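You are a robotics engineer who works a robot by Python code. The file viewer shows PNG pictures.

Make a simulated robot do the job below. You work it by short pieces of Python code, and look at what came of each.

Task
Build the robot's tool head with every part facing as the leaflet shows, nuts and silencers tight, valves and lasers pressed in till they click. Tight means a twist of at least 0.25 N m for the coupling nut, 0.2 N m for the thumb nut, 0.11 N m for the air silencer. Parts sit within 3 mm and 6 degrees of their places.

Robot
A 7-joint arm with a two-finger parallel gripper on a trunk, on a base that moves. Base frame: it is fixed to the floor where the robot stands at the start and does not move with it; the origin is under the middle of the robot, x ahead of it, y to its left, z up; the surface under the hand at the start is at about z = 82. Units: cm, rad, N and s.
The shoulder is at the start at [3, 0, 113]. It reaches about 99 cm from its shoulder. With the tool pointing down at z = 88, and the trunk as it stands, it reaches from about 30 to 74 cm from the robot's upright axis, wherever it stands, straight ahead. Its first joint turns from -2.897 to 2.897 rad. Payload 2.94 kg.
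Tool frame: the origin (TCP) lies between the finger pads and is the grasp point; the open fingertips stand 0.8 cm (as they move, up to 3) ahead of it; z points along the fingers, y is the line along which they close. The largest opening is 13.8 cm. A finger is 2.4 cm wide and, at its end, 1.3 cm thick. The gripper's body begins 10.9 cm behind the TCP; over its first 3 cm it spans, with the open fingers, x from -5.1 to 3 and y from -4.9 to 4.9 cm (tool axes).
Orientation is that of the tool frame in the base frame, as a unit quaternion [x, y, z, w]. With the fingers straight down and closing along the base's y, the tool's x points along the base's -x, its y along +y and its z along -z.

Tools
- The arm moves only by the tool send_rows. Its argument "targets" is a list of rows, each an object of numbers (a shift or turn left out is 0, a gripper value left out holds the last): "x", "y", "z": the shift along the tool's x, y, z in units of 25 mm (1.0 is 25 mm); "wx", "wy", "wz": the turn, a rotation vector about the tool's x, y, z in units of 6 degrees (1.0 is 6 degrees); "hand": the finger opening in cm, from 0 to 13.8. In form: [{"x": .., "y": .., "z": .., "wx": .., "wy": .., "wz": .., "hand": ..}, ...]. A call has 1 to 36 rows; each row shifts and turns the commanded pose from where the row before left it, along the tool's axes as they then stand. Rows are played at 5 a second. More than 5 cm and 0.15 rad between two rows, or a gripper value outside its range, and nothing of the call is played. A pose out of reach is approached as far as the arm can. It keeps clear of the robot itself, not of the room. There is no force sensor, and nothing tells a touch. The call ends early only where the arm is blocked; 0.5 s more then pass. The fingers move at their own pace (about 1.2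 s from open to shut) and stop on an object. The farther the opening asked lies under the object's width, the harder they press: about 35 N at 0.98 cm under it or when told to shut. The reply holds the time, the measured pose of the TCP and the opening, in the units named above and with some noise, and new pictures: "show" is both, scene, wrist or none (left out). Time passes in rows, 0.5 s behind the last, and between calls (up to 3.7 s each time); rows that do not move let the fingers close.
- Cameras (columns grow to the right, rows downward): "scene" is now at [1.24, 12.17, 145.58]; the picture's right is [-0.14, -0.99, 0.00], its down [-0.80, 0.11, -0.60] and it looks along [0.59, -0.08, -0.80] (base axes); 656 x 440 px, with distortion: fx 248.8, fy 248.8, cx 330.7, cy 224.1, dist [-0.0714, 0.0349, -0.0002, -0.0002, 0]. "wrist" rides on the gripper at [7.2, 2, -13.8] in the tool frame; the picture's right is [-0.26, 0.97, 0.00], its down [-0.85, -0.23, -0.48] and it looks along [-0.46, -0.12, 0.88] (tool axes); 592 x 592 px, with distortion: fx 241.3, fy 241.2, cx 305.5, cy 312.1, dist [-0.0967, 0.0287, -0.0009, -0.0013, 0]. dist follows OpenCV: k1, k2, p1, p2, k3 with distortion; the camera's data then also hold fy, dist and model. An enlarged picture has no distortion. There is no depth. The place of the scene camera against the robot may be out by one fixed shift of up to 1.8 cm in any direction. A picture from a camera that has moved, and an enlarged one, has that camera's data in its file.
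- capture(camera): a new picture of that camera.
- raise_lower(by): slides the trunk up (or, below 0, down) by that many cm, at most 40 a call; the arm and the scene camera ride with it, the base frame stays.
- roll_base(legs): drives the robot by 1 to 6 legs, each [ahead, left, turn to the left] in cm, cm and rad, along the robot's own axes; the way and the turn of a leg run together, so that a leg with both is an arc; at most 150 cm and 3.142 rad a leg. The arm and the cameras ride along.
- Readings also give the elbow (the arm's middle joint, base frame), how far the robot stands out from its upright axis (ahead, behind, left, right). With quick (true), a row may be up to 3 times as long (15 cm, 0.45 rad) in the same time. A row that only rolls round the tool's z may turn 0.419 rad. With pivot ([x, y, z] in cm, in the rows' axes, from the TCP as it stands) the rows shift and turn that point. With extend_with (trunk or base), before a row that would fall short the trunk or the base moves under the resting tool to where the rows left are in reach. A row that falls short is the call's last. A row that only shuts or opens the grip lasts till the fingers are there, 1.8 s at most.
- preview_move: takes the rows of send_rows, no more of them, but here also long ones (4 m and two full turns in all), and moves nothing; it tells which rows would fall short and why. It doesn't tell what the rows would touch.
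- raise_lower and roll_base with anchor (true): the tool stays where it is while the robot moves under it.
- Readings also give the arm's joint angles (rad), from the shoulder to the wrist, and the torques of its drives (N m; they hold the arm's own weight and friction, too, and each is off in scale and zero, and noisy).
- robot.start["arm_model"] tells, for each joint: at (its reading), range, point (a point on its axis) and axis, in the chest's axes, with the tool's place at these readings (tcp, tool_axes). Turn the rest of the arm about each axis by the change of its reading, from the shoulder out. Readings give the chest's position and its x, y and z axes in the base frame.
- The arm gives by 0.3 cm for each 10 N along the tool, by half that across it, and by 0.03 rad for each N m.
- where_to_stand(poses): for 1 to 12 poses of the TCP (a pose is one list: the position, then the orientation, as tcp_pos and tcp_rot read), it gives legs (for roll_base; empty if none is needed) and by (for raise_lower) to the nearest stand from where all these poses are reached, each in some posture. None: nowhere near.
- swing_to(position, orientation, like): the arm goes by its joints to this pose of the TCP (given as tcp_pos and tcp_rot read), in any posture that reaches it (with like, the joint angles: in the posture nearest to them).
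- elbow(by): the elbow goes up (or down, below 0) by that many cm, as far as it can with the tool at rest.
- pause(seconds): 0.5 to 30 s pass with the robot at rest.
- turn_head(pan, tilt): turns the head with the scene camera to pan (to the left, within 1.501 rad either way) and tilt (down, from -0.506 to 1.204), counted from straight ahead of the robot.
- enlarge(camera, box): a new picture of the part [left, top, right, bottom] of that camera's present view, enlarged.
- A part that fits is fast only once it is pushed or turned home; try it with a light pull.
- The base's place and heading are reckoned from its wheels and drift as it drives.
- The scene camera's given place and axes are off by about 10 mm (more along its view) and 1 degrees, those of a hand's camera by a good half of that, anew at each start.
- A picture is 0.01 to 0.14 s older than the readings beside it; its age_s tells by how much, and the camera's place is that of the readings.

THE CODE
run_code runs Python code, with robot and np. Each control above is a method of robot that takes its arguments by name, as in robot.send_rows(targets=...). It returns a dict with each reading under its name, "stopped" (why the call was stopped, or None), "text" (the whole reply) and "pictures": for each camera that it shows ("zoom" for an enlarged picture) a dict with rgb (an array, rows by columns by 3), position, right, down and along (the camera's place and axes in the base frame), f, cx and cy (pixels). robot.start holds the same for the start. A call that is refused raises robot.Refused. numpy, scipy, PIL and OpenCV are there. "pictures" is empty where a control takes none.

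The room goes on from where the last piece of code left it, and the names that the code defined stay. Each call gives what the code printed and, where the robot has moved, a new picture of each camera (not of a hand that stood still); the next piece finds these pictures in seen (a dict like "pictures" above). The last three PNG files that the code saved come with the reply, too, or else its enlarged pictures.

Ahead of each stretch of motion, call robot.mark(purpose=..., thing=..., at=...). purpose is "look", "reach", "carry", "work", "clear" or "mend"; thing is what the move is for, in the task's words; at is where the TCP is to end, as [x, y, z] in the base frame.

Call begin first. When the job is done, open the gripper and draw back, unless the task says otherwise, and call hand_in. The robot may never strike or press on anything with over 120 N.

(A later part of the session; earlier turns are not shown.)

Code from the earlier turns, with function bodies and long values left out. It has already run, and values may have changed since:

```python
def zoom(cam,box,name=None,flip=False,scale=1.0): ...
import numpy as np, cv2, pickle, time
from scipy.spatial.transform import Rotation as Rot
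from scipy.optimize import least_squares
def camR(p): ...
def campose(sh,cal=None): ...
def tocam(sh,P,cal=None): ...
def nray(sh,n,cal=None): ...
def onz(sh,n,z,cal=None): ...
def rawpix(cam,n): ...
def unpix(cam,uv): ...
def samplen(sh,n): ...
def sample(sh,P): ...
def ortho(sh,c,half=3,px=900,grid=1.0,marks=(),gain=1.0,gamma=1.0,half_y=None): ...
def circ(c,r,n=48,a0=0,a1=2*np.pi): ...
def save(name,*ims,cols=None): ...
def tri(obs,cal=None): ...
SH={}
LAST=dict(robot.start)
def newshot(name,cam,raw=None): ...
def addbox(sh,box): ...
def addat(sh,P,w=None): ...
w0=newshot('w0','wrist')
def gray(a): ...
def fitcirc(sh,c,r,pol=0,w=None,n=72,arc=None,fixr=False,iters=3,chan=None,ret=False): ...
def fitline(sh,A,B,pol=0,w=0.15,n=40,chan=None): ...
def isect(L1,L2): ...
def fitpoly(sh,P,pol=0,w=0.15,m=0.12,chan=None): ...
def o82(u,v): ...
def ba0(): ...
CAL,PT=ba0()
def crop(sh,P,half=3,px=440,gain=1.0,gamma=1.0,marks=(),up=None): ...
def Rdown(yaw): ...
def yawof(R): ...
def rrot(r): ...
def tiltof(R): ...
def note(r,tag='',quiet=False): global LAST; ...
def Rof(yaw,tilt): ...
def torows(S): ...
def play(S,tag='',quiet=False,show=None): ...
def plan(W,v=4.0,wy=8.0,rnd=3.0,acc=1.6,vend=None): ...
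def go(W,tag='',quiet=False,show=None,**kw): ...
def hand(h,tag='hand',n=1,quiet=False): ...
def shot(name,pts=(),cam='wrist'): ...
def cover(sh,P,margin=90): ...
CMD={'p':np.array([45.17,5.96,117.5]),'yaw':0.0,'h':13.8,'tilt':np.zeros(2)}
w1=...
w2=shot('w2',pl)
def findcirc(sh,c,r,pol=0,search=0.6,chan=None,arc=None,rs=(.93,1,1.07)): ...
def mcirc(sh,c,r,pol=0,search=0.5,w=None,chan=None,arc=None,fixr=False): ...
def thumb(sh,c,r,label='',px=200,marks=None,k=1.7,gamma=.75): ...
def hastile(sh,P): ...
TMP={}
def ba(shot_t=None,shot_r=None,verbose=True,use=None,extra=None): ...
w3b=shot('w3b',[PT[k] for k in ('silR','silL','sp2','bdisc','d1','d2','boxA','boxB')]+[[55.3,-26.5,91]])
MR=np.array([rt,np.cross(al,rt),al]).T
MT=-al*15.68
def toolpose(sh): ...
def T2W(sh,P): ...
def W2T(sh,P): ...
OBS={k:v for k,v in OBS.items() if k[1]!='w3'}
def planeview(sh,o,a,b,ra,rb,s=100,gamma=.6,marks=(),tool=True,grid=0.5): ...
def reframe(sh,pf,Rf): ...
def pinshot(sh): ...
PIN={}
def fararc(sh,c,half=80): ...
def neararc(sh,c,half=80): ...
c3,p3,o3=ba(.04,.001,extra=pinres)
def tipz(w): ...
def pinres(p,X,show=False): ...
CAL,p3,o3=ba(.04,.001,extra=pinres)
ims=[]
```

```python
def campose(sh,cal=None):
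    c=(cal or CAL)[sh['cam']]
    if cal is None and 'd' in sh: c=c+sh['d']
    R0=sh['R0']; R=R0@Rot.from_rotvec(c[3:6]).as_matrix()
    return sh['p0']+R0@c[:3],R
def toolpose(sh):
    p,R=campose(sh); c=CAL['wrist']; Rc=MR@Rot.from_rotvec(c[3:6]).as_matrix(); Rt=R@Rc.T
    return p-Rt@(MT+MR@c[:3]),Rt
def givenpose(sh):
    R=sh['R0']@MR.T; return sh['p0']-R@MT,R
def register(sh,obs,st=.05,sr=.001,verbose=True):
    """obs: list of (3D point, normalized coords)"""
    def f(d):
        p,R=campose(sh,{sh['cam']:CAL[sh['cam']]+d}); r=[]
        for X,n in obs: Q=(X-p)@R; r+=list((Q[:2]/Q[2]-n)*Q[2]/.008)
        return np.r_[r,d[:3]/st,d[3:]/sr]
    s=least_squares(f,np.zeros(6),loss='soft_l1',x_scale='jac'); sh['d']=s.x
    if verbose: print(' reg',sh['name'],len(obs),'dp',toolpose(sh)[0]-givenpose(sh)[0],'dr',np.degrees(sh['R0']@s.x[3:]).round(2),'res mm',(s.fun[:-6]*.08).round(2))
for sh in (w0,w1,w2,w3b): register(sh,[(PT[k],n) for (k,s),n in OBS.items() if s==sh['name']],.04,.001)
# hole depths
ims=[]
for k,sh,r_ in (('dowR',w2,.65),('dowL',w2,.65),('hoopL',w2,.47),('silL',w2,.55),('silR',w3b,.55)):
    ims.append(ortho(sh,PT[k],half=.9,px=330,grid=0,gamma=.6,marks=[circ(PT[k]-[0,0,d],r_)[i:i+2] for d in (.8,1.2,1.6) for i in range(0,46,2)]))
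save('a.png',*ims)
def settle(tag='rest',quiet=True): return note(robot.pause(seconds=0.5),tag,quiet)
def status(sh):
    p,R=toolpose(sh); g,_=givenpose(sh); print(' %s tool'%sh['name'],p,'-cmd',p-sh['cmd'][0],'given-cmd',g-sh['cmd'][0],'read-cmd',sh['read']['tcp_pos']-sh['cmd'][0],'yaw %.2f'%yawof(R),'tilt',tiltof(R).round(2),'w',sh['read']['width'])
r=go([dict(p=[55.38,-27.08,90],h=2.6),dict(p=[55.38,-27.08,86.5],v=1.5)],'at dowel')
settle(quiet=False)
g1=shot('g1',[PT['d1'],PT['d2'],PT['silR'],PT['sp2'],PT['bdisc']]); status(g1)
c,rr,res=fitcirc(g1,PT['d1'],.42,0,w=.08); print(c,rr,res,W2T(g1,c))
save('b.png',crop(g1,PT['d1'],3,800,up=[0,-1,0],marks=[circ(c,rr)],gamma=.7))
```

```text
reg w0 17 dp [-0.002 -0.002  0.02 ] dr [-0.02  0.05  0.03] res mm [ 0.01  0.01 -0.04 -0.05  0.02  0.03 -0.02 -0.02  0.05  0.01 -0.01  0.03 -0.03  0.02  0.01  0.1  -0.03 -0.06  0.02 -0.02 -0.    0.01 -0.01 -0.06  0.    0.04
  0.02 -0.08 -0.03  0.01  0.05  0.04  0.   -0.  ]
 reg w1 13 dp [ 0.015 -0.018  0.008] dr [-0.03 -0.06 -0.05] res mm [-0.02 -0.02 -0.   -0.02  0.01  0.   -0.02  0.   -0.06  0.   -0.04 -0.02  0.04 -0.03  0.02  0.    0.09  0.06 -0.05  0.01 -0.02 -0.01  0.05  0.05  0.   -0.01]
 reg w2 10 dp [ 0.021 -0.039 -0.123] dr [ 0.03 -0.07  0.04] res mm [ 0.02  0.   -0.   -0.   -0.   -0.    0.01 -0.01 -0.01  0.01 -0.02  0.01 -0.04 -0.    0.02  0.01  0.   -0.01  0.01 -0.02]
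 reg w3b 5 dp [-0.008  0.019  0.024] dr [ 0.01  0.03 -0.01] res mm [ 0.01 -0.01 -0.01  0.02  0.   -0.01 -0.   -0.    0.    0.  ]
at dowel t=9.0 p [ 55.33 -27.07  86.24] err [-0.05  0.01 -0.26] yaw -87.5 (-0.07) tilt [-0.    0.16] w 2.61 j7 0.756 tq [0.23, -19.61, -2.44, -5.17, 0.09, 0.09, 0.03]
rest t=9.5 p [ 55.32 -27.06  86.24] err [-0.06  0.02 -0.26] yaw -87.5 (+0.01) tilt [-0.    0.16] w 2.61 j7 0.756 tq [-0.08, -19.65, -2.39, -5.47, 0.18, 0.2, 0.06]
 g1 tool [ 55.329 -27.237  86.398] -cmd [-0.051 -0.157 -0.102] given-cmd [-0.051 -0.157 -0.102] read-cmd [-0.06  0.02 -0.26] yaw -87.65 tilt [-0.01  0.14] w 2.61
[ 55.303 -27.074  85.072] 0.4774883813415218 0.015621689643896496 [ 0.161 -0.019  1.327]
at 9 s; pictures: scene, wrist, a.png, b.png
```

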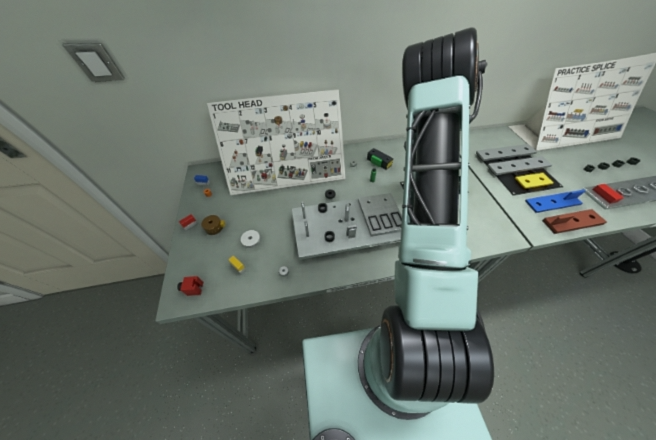

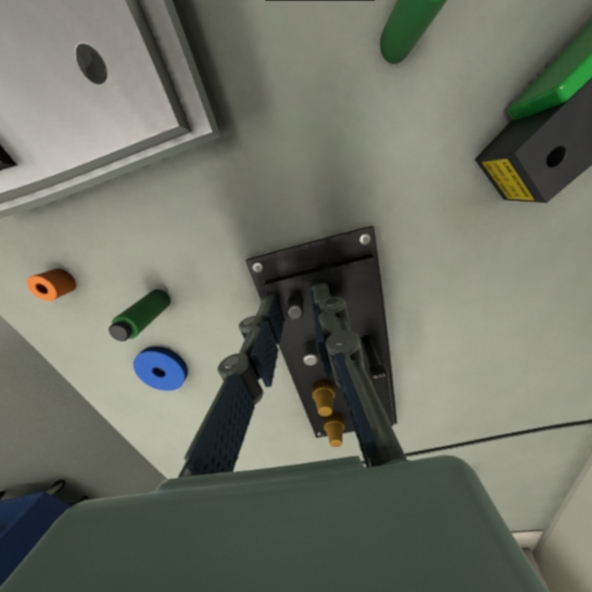

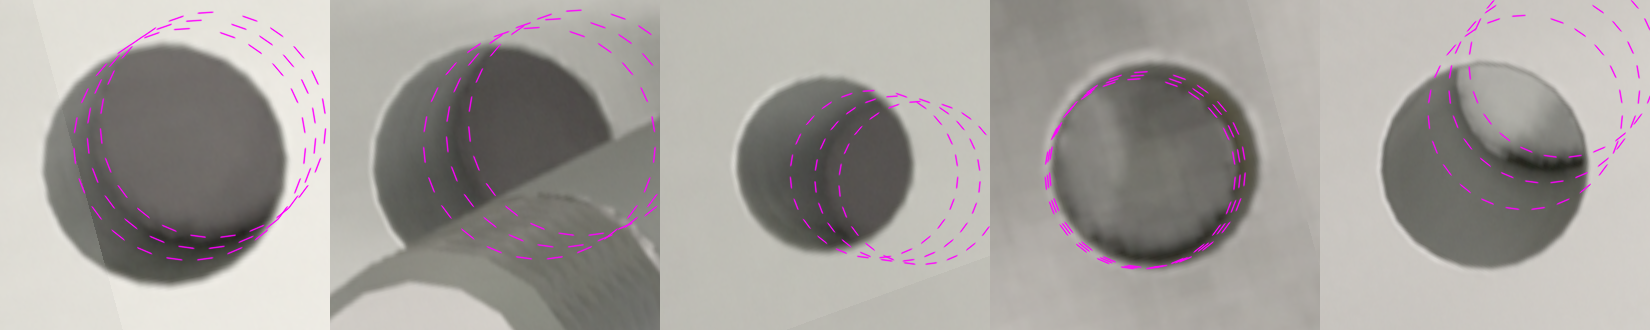

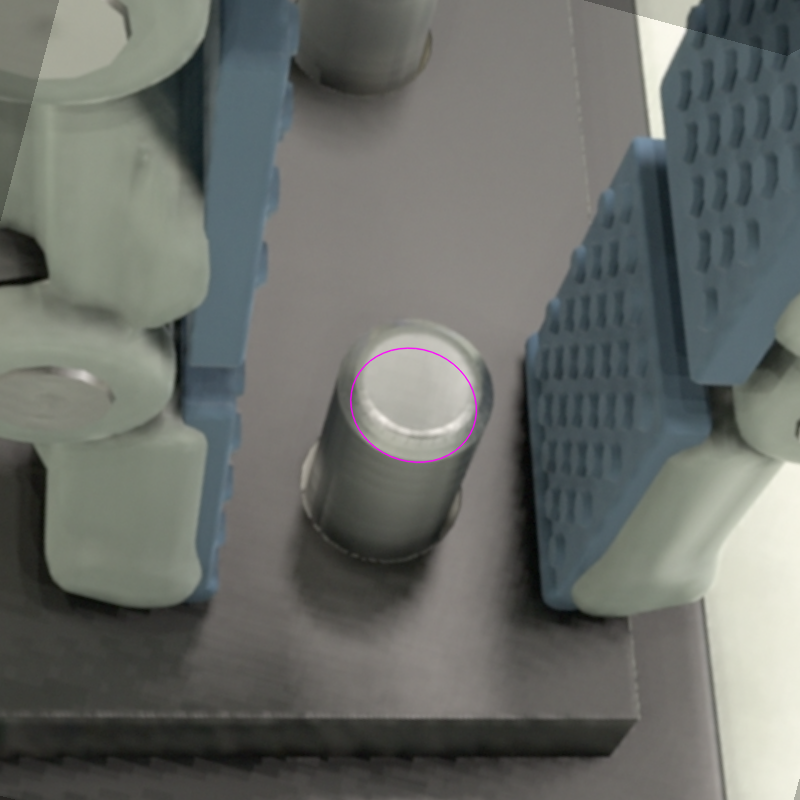

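```python
RAD={'dowL':(.648,1),'dowR':(.648,1),'hoopL':(.467,1),'hoopR':(.467,1),'silL':(.55,1),'silR':(.55,1),'ptop':(.487,-1),'p1top':(.296,-1),'cnut':(.624,1),'tn1':(.422,1),'tn2':(.422,1),'white':(.648,1),'sp2':(.437,1),'bdisc':(.655,1),'boxA':(.46,1),'boxB':(.46,1)}
def locate(sh,names,search=.3,keep=True,**kw):
    ims=[];ob=[]
    for k in names:
        cover(sh,PT[k],60)
        if not hastile(sh,PT[k]): continue
        c,rr,res=mcirc(sh,PT[k],*RAD[k],search=search)
        ok=res<.012 and abs(rr-RAD[k][0])<.03
        ims.append(thumb(sh,c,rr,'%s %.3f %.3f %s'%(k,rr,res,'' if ok else 'BAD'),px=180))
        if ok:
            ob.append((PT[k],tocam(sh,c)))
            if keep: OBS[k,sh['name']]=tocam(sh,c)
    if ob: register(sh,ob,**kw)
    return ims
ims=locate(g1,['silR','sp2','bdisc','boxA'],st=.1); status(g1)
c,rr,res=fitcirc(g1,PT['d1'],.6,0,w=.08,arc=[[-30,10],[170,210]],fixr=True); print(c,rr,res,W2T(g1,c))
save('a.png',*ims,ortho(g1,PT['d1'],half=1.6,px=500,grid=.5,gamma=.7,marks=[circ(PT['d1'],.42),circ(PT['d1']*[1,1,0]+[0,0,83.1],.65)]))
```

```text
reg g1 3 dp [ 0.133  0.14  -0.069] dr [ 0.1  -0.01  0.04] res mm [-0.01  0.01 -0.04  0.01  0.05 -0.03]
 g1 tool [ 55.462 -27.097  86.33 ] -cmd [ 0.082 -0.017 -0.17 ] given-cmd [-0.051 -0.157 -0.102] read-cmd [-0.06  0.02 -0.26] yaw -87.61 tilt [-0.    0.24] w 2.61
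[ 55.436 -27.014  85.072] 0.6 0.0038474221123375265 [ 0.079 -0.023  1.258]
at 9 s; pictures: none, as the robot has not moved
```

```python
hand(0.45,'grip')
robot.mark(purpose='carry',thing='first dowel pin',at=[44.86,2.87,89.2])
r=go([dict(z=89.2,v=1.5,r=.5),dict(p=[53,-20,95]),dict(p=[46.5,1,99.5],r=3),dict(p=[44.9,3.2,96],r=1.5),dict(p=[44.86,2.95,91.6],v=2)],'hover dowL') if False else None
S=plan([dict(z=89.6,v=1.5,r=.8),dict(p=[53,-18,96.5]),dict(p=[47,2.5,99.5],r=3),dict(p=[44.9,3.3,97],r=1.5),dict(p=[44.86,2.9,91.6],v=2)])
for s_ in S: print(s_[0].round(1),end=' ')
print(robot.preview_move(targets=torows(S))['text'])
g2=shot('g2',[PT['d1'],PT['silR'],PT['sp2'],PT['bdisc'],PT['boxA']]); ims=locate(g2,['silR','sp2','bdisc','boxA'],st=.1); status(g2)
save('b.png',crop(g2,PT['d1'],3,800,up=[0,-1,0],gamma=.7),planeview(g2,[1.15,0,0],[0,1,0],[0,0,1],(-3,3),(-1.5,4),s=140))
```

```text
grip t=10.7 p [ 55.31 -27.05  86.23] err [-0.07  0.03 -0.27] yaw -87.5 (+0.01) tilt [-0.    0.16] w 1.21 j7 0.756 tq [0.11, -19.54, -2.64, -5.79, 0.09, 0.09, 0.04]
[ 55.4 -27.1  87.6] [ 55.4 -27.1  89.1] [ 55.1 -26.2  90.3] [ 54.5 -23.7  92.1] [ 53.7 -20.8  94.4] [ 52.9 -17.6  96.3] [ 51.9 -14.1  97.1] [ 50.8 -10.4  97.6] [49.7 -6.8 98.1] [48.7 -3.2 98.7] [47.6  0.5 99.2] [46.1  2.9 98.4] [45.   3.2 96.5] [44.9  3.1 94.6] [44.9  3.  92.7] [44.9  2.9 91.6] every row is in reach
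 reg g2 3 dp [ 0.129  0.143 -0.067] dr [ 0.1  -0.01  0.04] res mm [-0.01  0.01 -0.04  0.01  0.05 -0.03]
 g2 tool [ 55.454 -27.084  86.322] -cmd [ 0.074 -0.004 -0.178] given-cmd [-0.054 -0.147 -0.111] read-cmd [-0.07  0.03 -0.27] yaw -87.61 tilt [-0.02  0.24] w 1.21
at 11 s; pictures: scene, wrist, b.png
```

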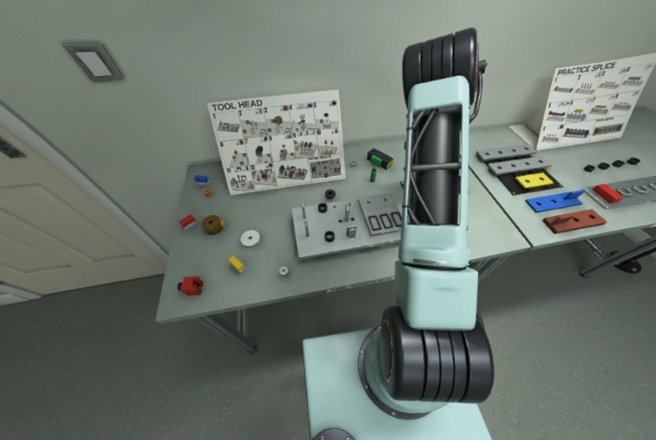

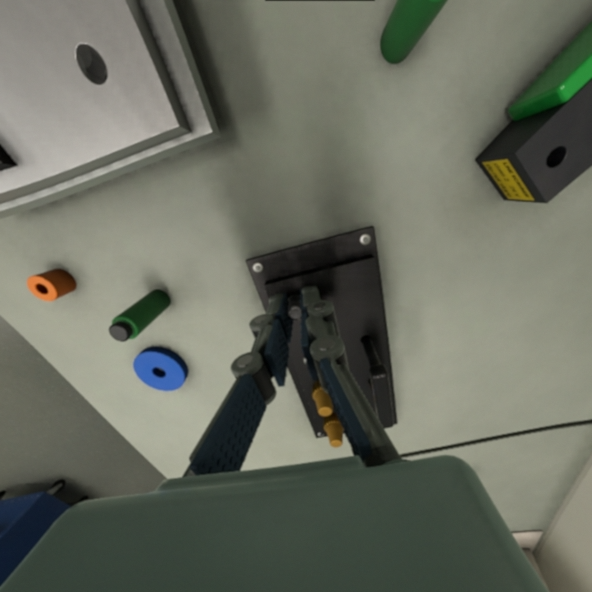

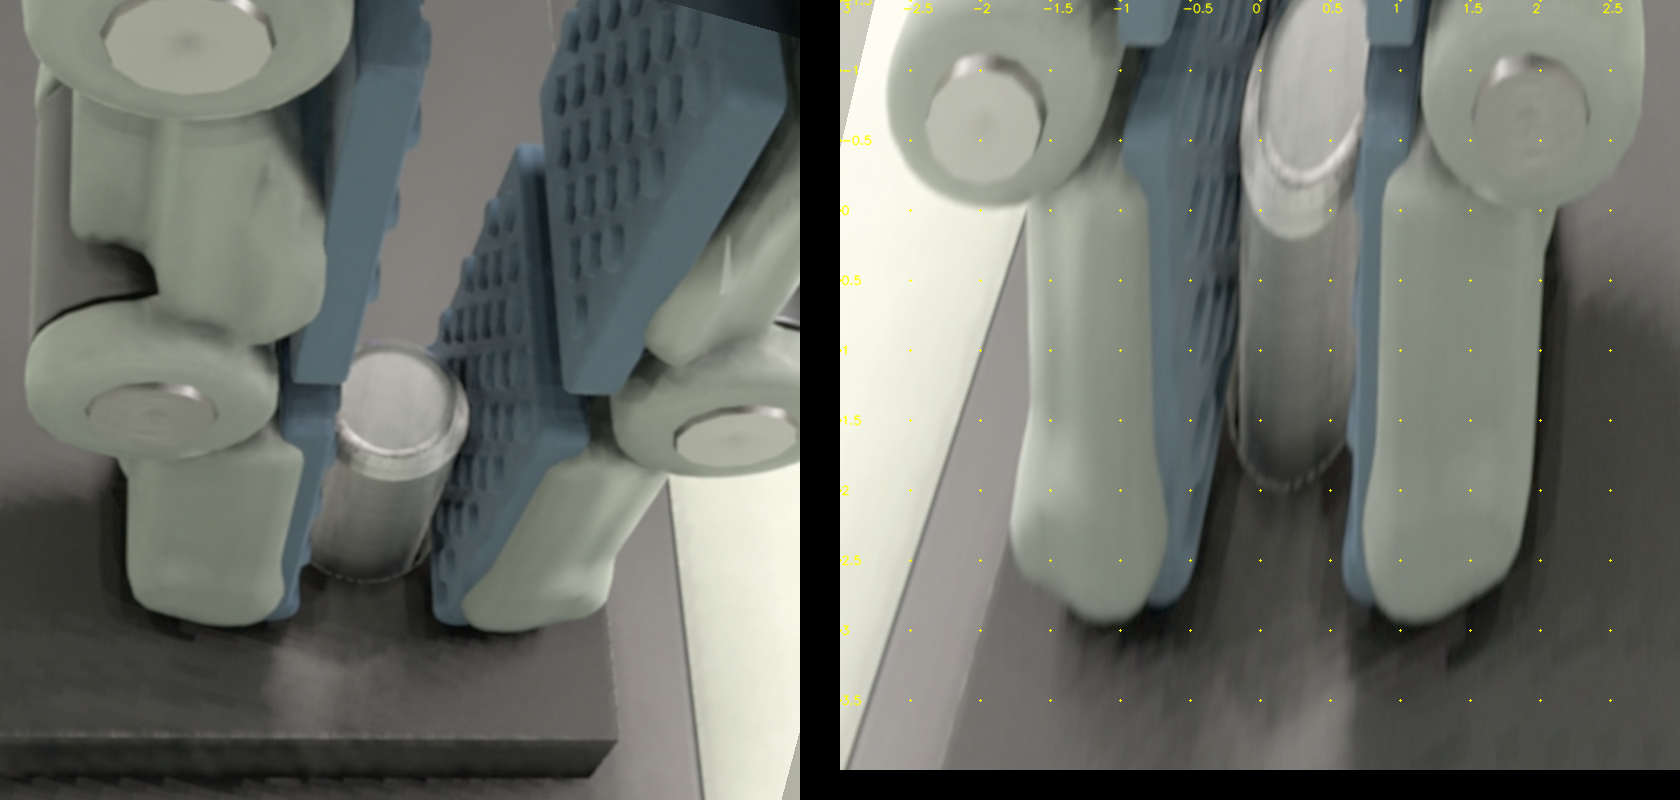

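```python
r=play(S,'hover dowL'); settle()
h1=shot('h1',[PT['dowL'],T2W(g2,[0,0,0])*0+CMD['p']-[0,0,2]]); ims=locate(h1,['dowL','hoopL','hoopR','silL','silR','ptop','cnut','sp2'],st=.1); status(h1)
print('hole in tool',W2T(h1,PT['dowL']))
save('a.png',*ims)
save('b.png',crop(h1,CMD['p']-[0,0,4],3,900,up=[0,-1,0],gamma=.8,marks=[circ(PT['dowL'],.65),T2W(h1,circ([0,0,1.25],.42)),T2W(h1,circ([0,0,4.4],.6,a0=-1.5,a1=1.5))]))
```

```text
hover dowL t=14.3 p [44.74  2.88 91.45] err [-0.12 -0.02 -0.15] yaw -87.5 (+0.09) tilt [-0.08 -0.08] w 1.21 j7 1.29 tq [0.22, -12.23, -1.03, -4.87, 0.2, 0.01, 0.03]
 reg h1 8 dp [ 0.08   0.082 -0.024] dr [ 0.02 -0.04  0.04] res mm [ 0.05  0.04 -0.02  0.    0.02 -0.01 -0.01 -0.04 -0.1  -0.01 -0.04  0.01  0.05 -0.02  0.03  0.03]
 h1 tool [44.913  2.905 91.502] -cmd [ 0.053  0.005 -0.098] given-cmd [-0.027 -0.077 -0.074] read-cmd [-0.13 -0.01 -0.14] yaw -87.54 tilt [-0.08  0.05] w 1.21
hole in tool [-0.04  -0.048  5.715]
at 15 s; pictures: scene, wrist, a.png, b.png
```

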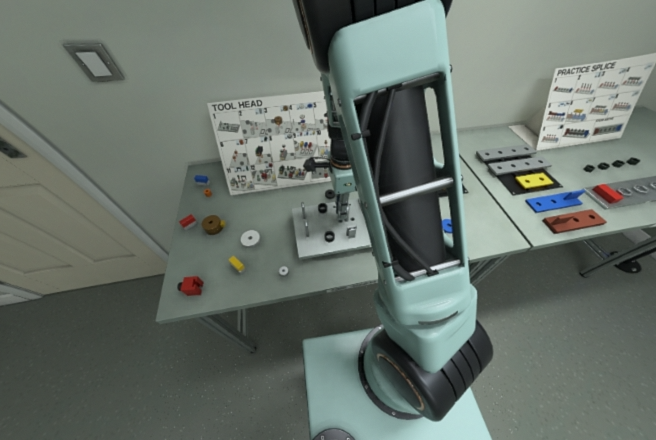

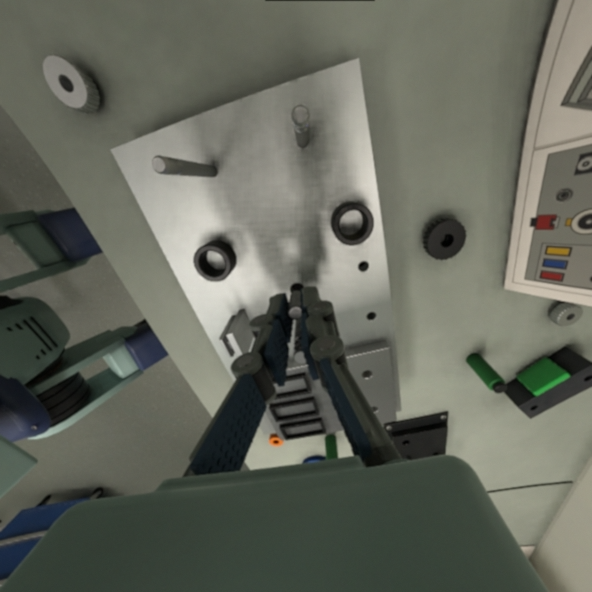

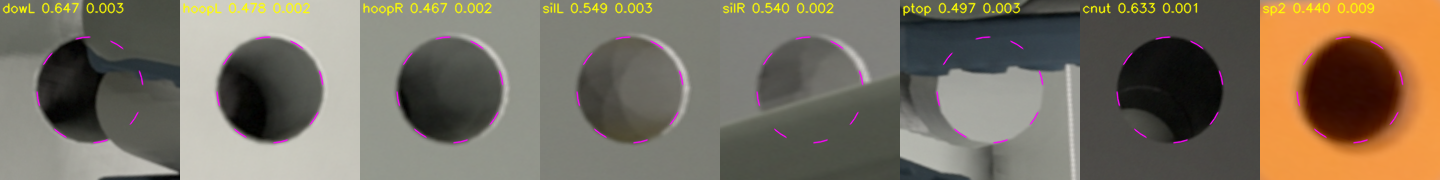

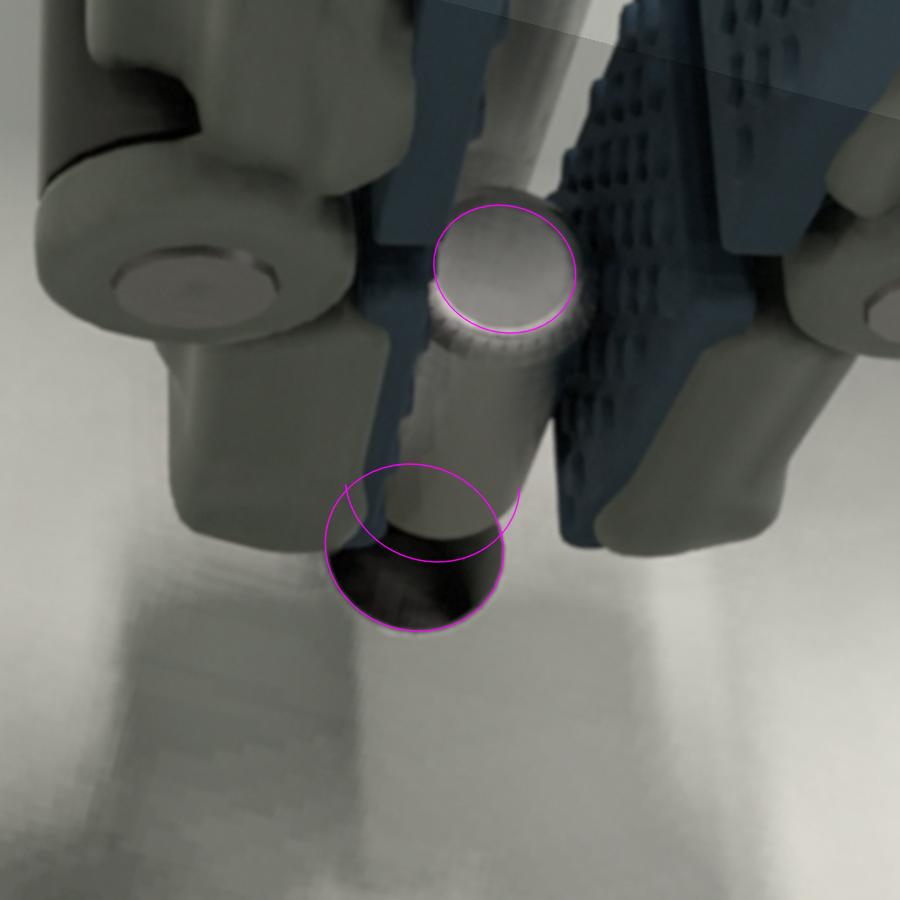

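```python
def err(): return np.array(LAST['tcp_pos'])-CMD['p']
e0=err()
go([dict(p=[44.81,2.87,90.4],v=1,r=.2),dict(z=89.6,v=.5)],'enter')
print(err()-e0)
if err()[2]-e0[2]<.2:
    go(dict(z=88.97,v=.5),'down'); print(err()-e0)
h2=shot('h2',[PT['dowL']]); ims=locate(h2,['hoopL','hoopR','silL','cnut'],st=.1); status(h2); print('hole in tool',W2T(h2,PT['dowL']))
save('b.png',crop(h2,CMD['p']-[0,0,3],3,900,up=[0,-1,0],gamma=.7,marks=[circ(PT['dowL'],.65),T2W(h2,circ([0,0,1.25],.42))]))
```

```text
enter t=15.7 p [44.77  2.85 89.53] err [-0.04 -0.02 -0.07] yaw -87.5 (+0.09) tilt [-0.08 -0.08] w 1.21 j7 1.264 tq [-0.02, -13.48, -1.06, -4.62, 0.22, 0.07, 0.04]
[ 0.09 -0.01  0.07]
down t=16.6 p [44.86  2.92 88.89] err [ 0.05  0.05 -0.08] yaw -87.5 (+0.09) tilt [ 0.   -0.16] w 1.21 j7 1.257 tq [-0.02, -13.15, -0.48, -4.54, 0.46, 0.1, -0.01]
[0.18 0.06 0.06]
 reg h2 4 dp [0.054 0.184 0.009] dr [ 0.02 -0.02  0.03] res mm [-0.04  0.02 -0.01  0.    0.03 -0.02  0.03 -0.01]
 h2 tool [44.87   2.928 88.834] -cmd [ 0.06   0.058 -0.136] given-cmd [ 0.006 -0.125 -0.145] read-cmd [ 0.05  0.05 -0.08] yaw -87.59 tilt [-0.03 -0.12] w 1.21
hole in tool [-0.054 -0.011  3.047]
at 17 s; pictures: scene, wrist, b.png
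```

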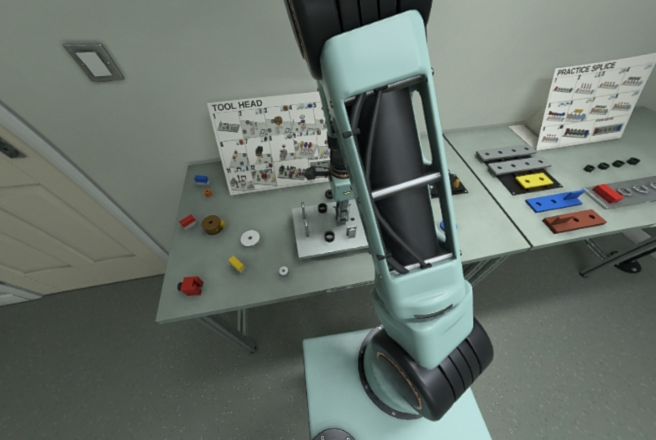

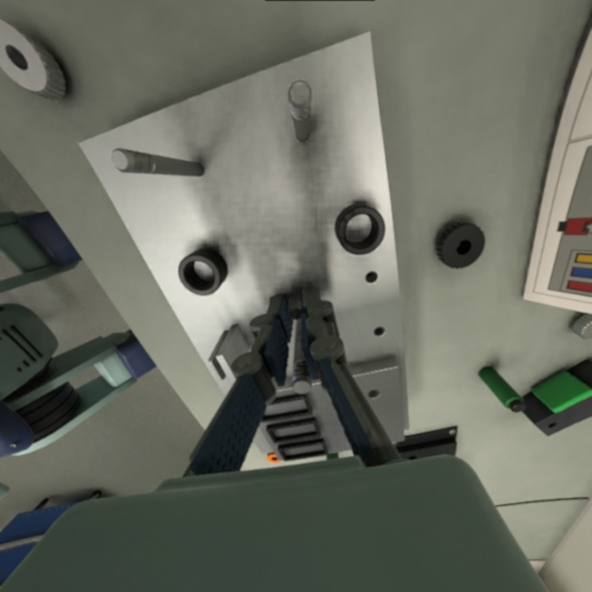

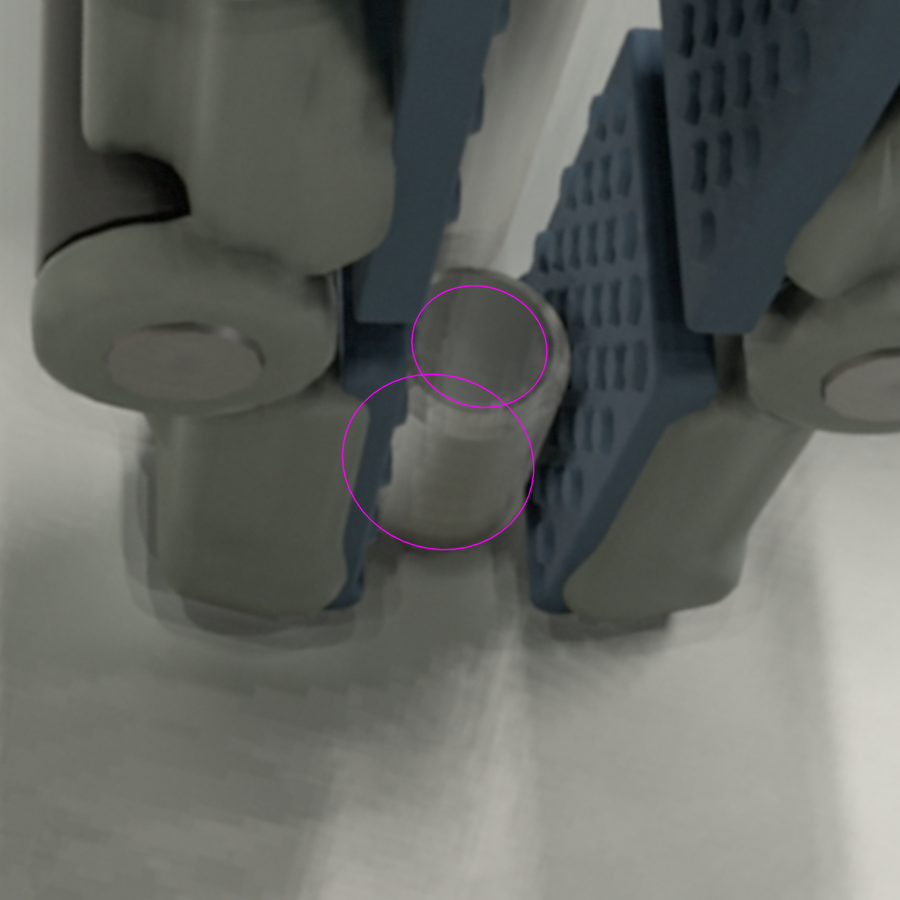

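```python
robot.mark(purpose='clear',thing='first dowel pin',at=[44.85,3.1,93])
hand(2.3,'open')
robot.mark(purpose='reach',thing='second dowel pin',at=[55.62,-31.6,86.5])
r=go([dict(p=[44.82,3.0,92],v=2),dict(p=[45.2,3.3,97.5],r=2),dict(p=[48.5,-3,98],r=3),dict(p=[55.2,-29.5,94.5],r=3),dict(p=[55.6,-31.6,90.5],r=1.5),dict(p=[55.6,-31.6,86.5],v=1.5)],'at dowel 2')
settle()
g3=shot('g3',[PT['d2']]); ims=locate(g3,['silR','sp2','bdisc','boxA'],st=.1); status(g3); print(W2T(g3,PT['d2']))
save('a.png',*ims)
save('b.png',crop(g3,PT['d2'],3,700,up=[0,-1,0],marks=[circ(PT['d2'],.42)],gamma=.7))
```

```text
open t=17.1 p [44.75  2.94 89.  ] err [-0.06  0.07  0.03] yaw -87.5 (+0.09) tilt [0. 0.] w 2.26 j7 1.255 tq [-0.22, -12.7, -1.32, -4.5, 0.08, -0.01, 0.11]
at dowel 2 t=20.9 p [ 55.46 -31.49  86.5 ] err [-0.14  0.11  0.  ] yaw -87.5 (+0.09) tilt [-0.08 -0.08] w 2.26 j7 0.71 tq [0.22, -20.97, -2.55, -5.59, 0.14, 0.01, 0.0]
 reg g3 1 dp [ 0.058  0.043 -0.075] dr [ 0.01 -0.01 -0.  ] res mm [ 0. -0.]
 g3 tool [ 55.581 -31.464  86.45 ] -cmd [-0.019  0.136 -0.05 ] given-cmd [-0.076  0.094  0.025] read-cmd [-0.14  0.1   0.03] yaw -87.55 tilt [-0.08 -0.05] w 2.26
[-0.156  0.061  1.385]
at 21 s; pictures: scene, wrist, a.png, b.png
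```

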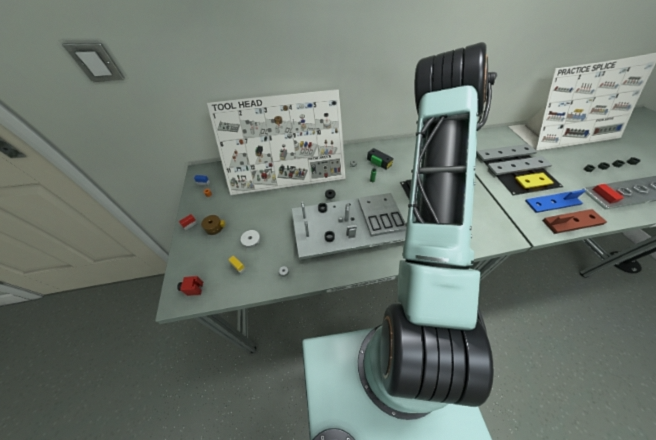

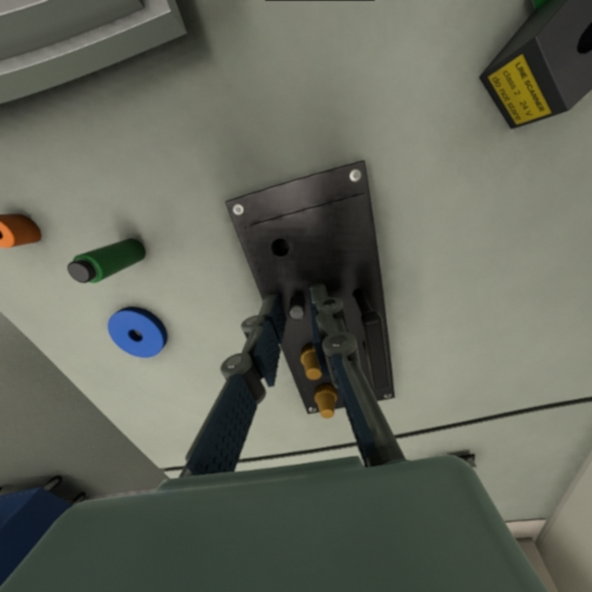

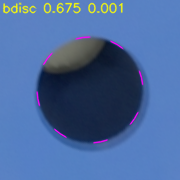

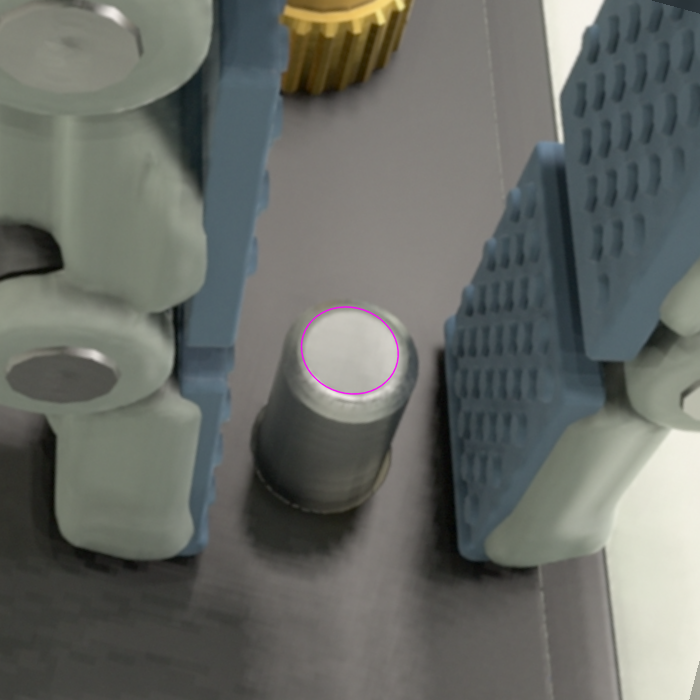

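```python
hand(0.45,'grip')
robot.mark(purpose='carry',thing='second dowel pin',at=[45.05,-0.8,89.05])
go([dict(z=90,v=1.5,r=.8),dict(p=[53.5,-25,94.5]),dict(p=[45.8,-3.5,94.5],r=3),dict(p=[45.02,-.85,93.2],r=1),dict(p=[45.02,-.8,91.2],v=1.5)],'hover dowR'); settle()
h3=shot('h3',[CMD['p']-[0,0,3]]); ims=locate(h3,['hoopL','hoopR','silL','ptop','cnut','sp2','p1top'],st=.1); status(h3)
print('hole in tool',W2T(h3,PT['dowR']))
save('a.png',*ims)
save('b.png',crop(h3,CMD['p']-[0,0,3.5],3.5,900,up=[0,-1,0],gamma=.7,marks=[circ(PT['dowR'],.65),T2W(h3,circ([-.17,0,1.385],.42)),T2W(h3,circ([-.17,0,4.2],.6,a0=-1.5,a1=1.5))]))
```

```text
grip t=22.7 p [ 55.51 -31.5   86.53] err [-0.09  0.1   0.03] yaw -87.5 (+0.09) tilt [0. 0.] w 1.19 j7 0.71 tq [0.43, -20.23, -2.65, -6.0, 0.11, 0.03, 0.02]
hover dowR t=26.0 p [45.02 -0.67 91.31] err [0.   0.13 0.11] yaw -87.5 (+0.09) tilt [0. 0.] w 1.19 j7 1.185 tq [0.29, -13.09, -1.35, -4.77, 0.17, -0.01, -0.02]
 reg h3 7 dp [ 0.078  0.073 -0.094] dr [ 0.02 -0.    0.1 ] res mm [-0.02  0.    0.   -0.02  0.02 -0.01  0.01 -0.    0.02 -0.01 -0.02  0.01 -0.02  0.04]
 h3 tool [45.1   -0.588 91.212] -cmd [0.08  0.212 0.012] given-cmd [0.002 0.139 0.106] read-cmd [0.01 0.13 0.1 ] yaw -87.50 tilt [-0.03  0.03] w 1.19
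hole in tool [-0.346 -0.056  5.427]
at 26 s; pictures: scene, wrist, a.png, b.png
```

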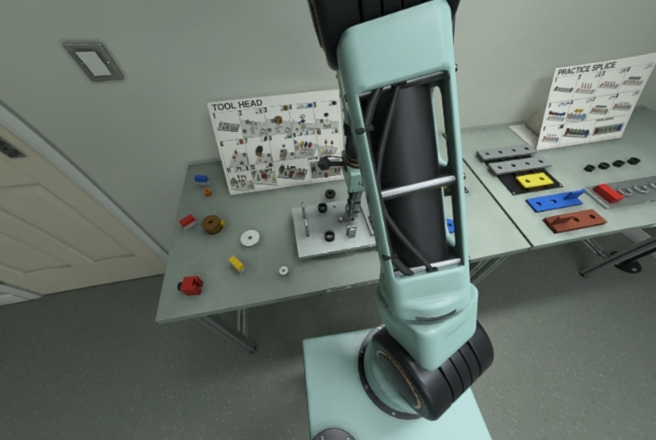

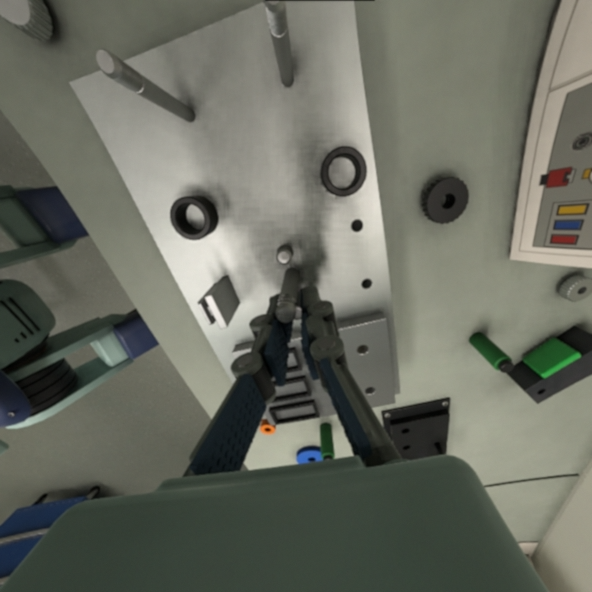

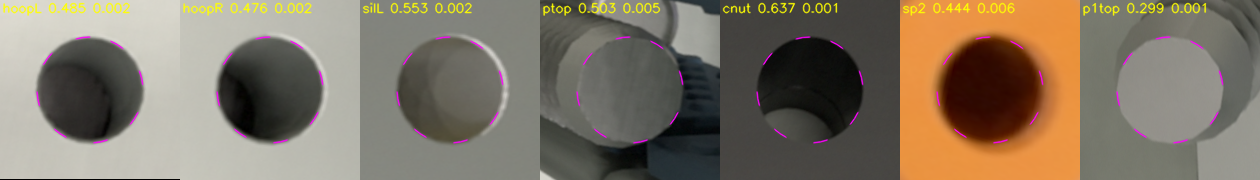

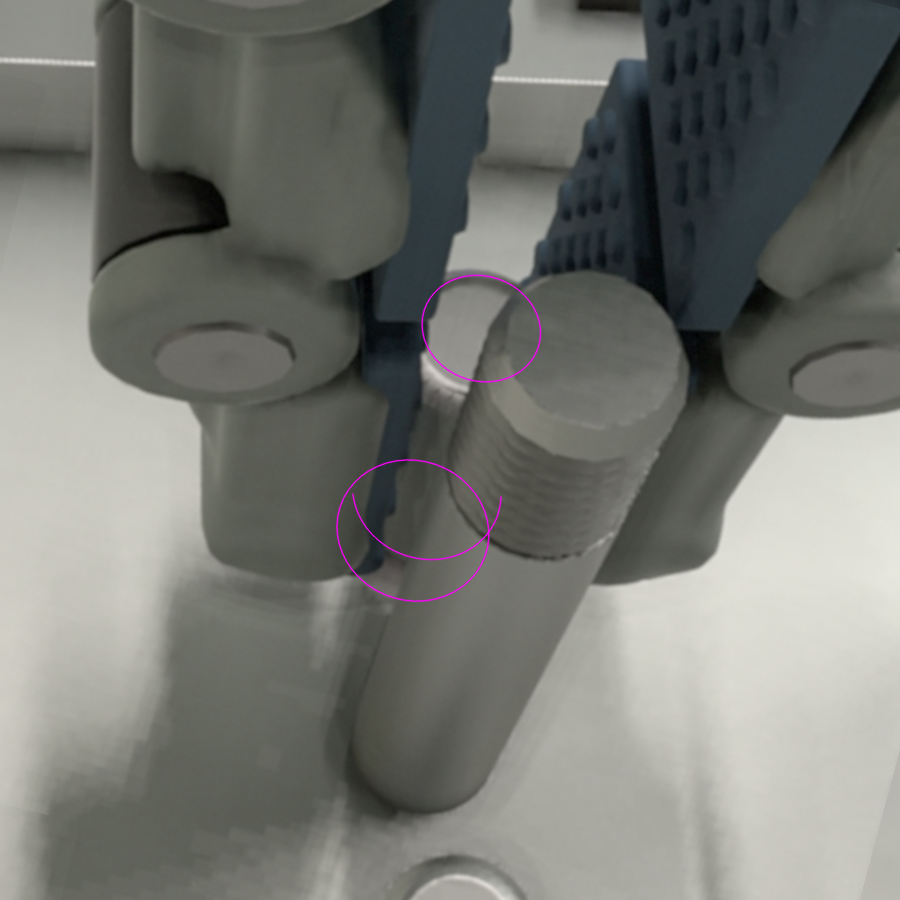

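```python
def delta(sh,part_t,target_w):
    d=np.array(target_w,float)-T2W(sh,part_t); return d
d=delta(h3,[-.17,0,4.385],PT['dowR']); print(d)
go(dict(p=CMD['p']+[d[0],d[1],-.75],v=.6),'closer'); settle()
h4=shot('h4'); ims=locate(h4,['hoopL','hoopR','silL','ptop','cnut'],st=.1); status(h4)
d=delta(h4,[-.17,0,4.385],PT['dowR']); print(d)
save('a.png',*ims)
```

```text
[-0.049 -0.178 -1.042]
closer t=27.2 p [44.93 -0.74 90.44] err [-0.041  0.238 -0.01 ] yaw -87.5 (+0.09) tilt [-0.08 -0.08] w 1.19 j7 1.168 tq [0.43, -13.24, -1.3, -4.64, 0.14, -0.02, 0.0]
 reg h4 5 dp [-0.03   0.124 -0.104] dr [0.01 0.   0.04] res mm [-0.05  0.03  0.02  0.01  0.02 -0.02 -0.01 -0.    0.01 -0.01]
 h4 tool [45.063 -0.802 90.419] -cmd [ 0.092  0.176 -0.031] given-cmd [0.122 0.052 0.073] read-cmd [-0.031  0.228  0.02 ] yaw -87.54 tilt [-0.03  0.04] w 1.19
[-0.011  0.035 -0.25 ]
at 28 s; pictures: scene, wrist, a.png
```

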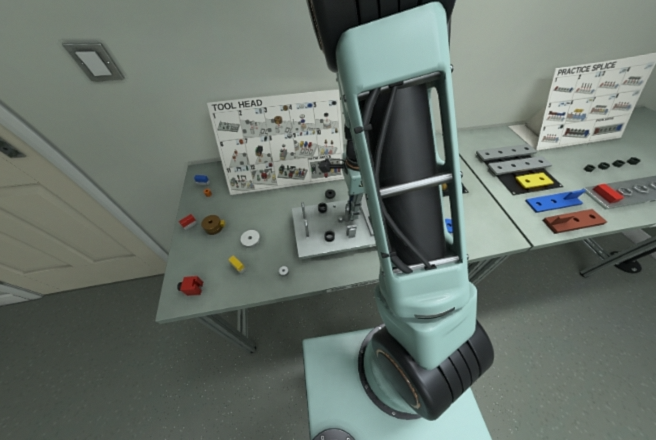

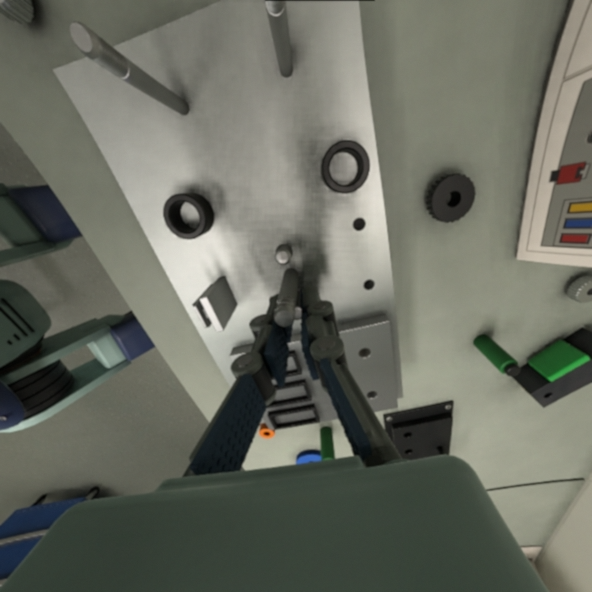

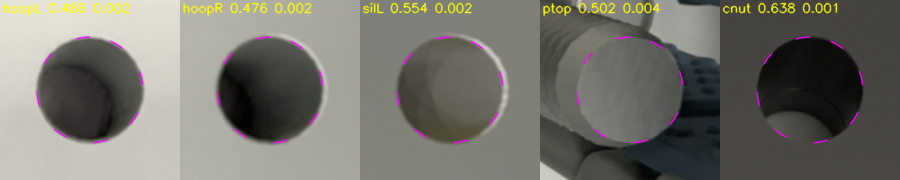

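```python
e0=err()
go(dict(p=CMD['p']+[d[0],d[1]*.7,-.75],v=.5),'enter'); print(err()-e0)
if err()[2]-e0[2]<.25:
    go(dict(z=CMD['p'][2]-.67,v=.5),'down'); print(err()-e0)
h5=shot('h5',[PT['dowR']]); ims=locate(h5,['hoopL','hoopR','silL','ptop','cnut'],st=.1); status(h5); print('hole in tool',W2T(h5,PT['dowR']))
save('b.png',crop(h5,CMD['p']-[0,0,2.5],3.5,800,up=[0,-1,0],gamma=.7,marks=[circ(PT['dowR'],.65),T2W(h5,circ([-.17,0,1.385],.42))]))
```

```text
enter t=28.3 p [44.94 -0.9  89.66] err [-0.02   0.053 -0.04 ] yaw -87.5 (+0.09) tilt [0. 0.] w 1.19 j7 1.154 tq [0.9, -13.49, -1.6, -4.59, 0.03, -0.04, 0.02]
[ 0.011 -0.174 -0.06 ]
down t=29.2 p [44.87 -1.1  89.04] err [-0.09  -0.147  0.01 ] yaw -87.5 (+0.09) tilt [0. 0.] w 1.19 j7 1.147 tq [0.54, -12.93, -1.2, -4.35, 0.17, 0.08, 0.0]
[-0.059 -0.374 -0.01 ]
 reg h5 5 dp [ 0.009  0.01  -0.132] dr [0.04 0.   0.02] res mm [-0.02  0.02 -0.03 -0.03  0.01 -0.02  0.02  0.02  0.02 -0.  ]
 h5 tool [45.039 -0.827 88.991] -cmd [ 0.079  0.126 -0.039] given-cmd [0.071 0.116 0.093] read-cmd [-0.09  -0.147  0.01 ] yaw -87.50 tilt [-0.04 -0.01] w 1.19
hole in tool [-0.107  0.015  3.207]
at 29 s; pictures: scene, wrist, b.png
```

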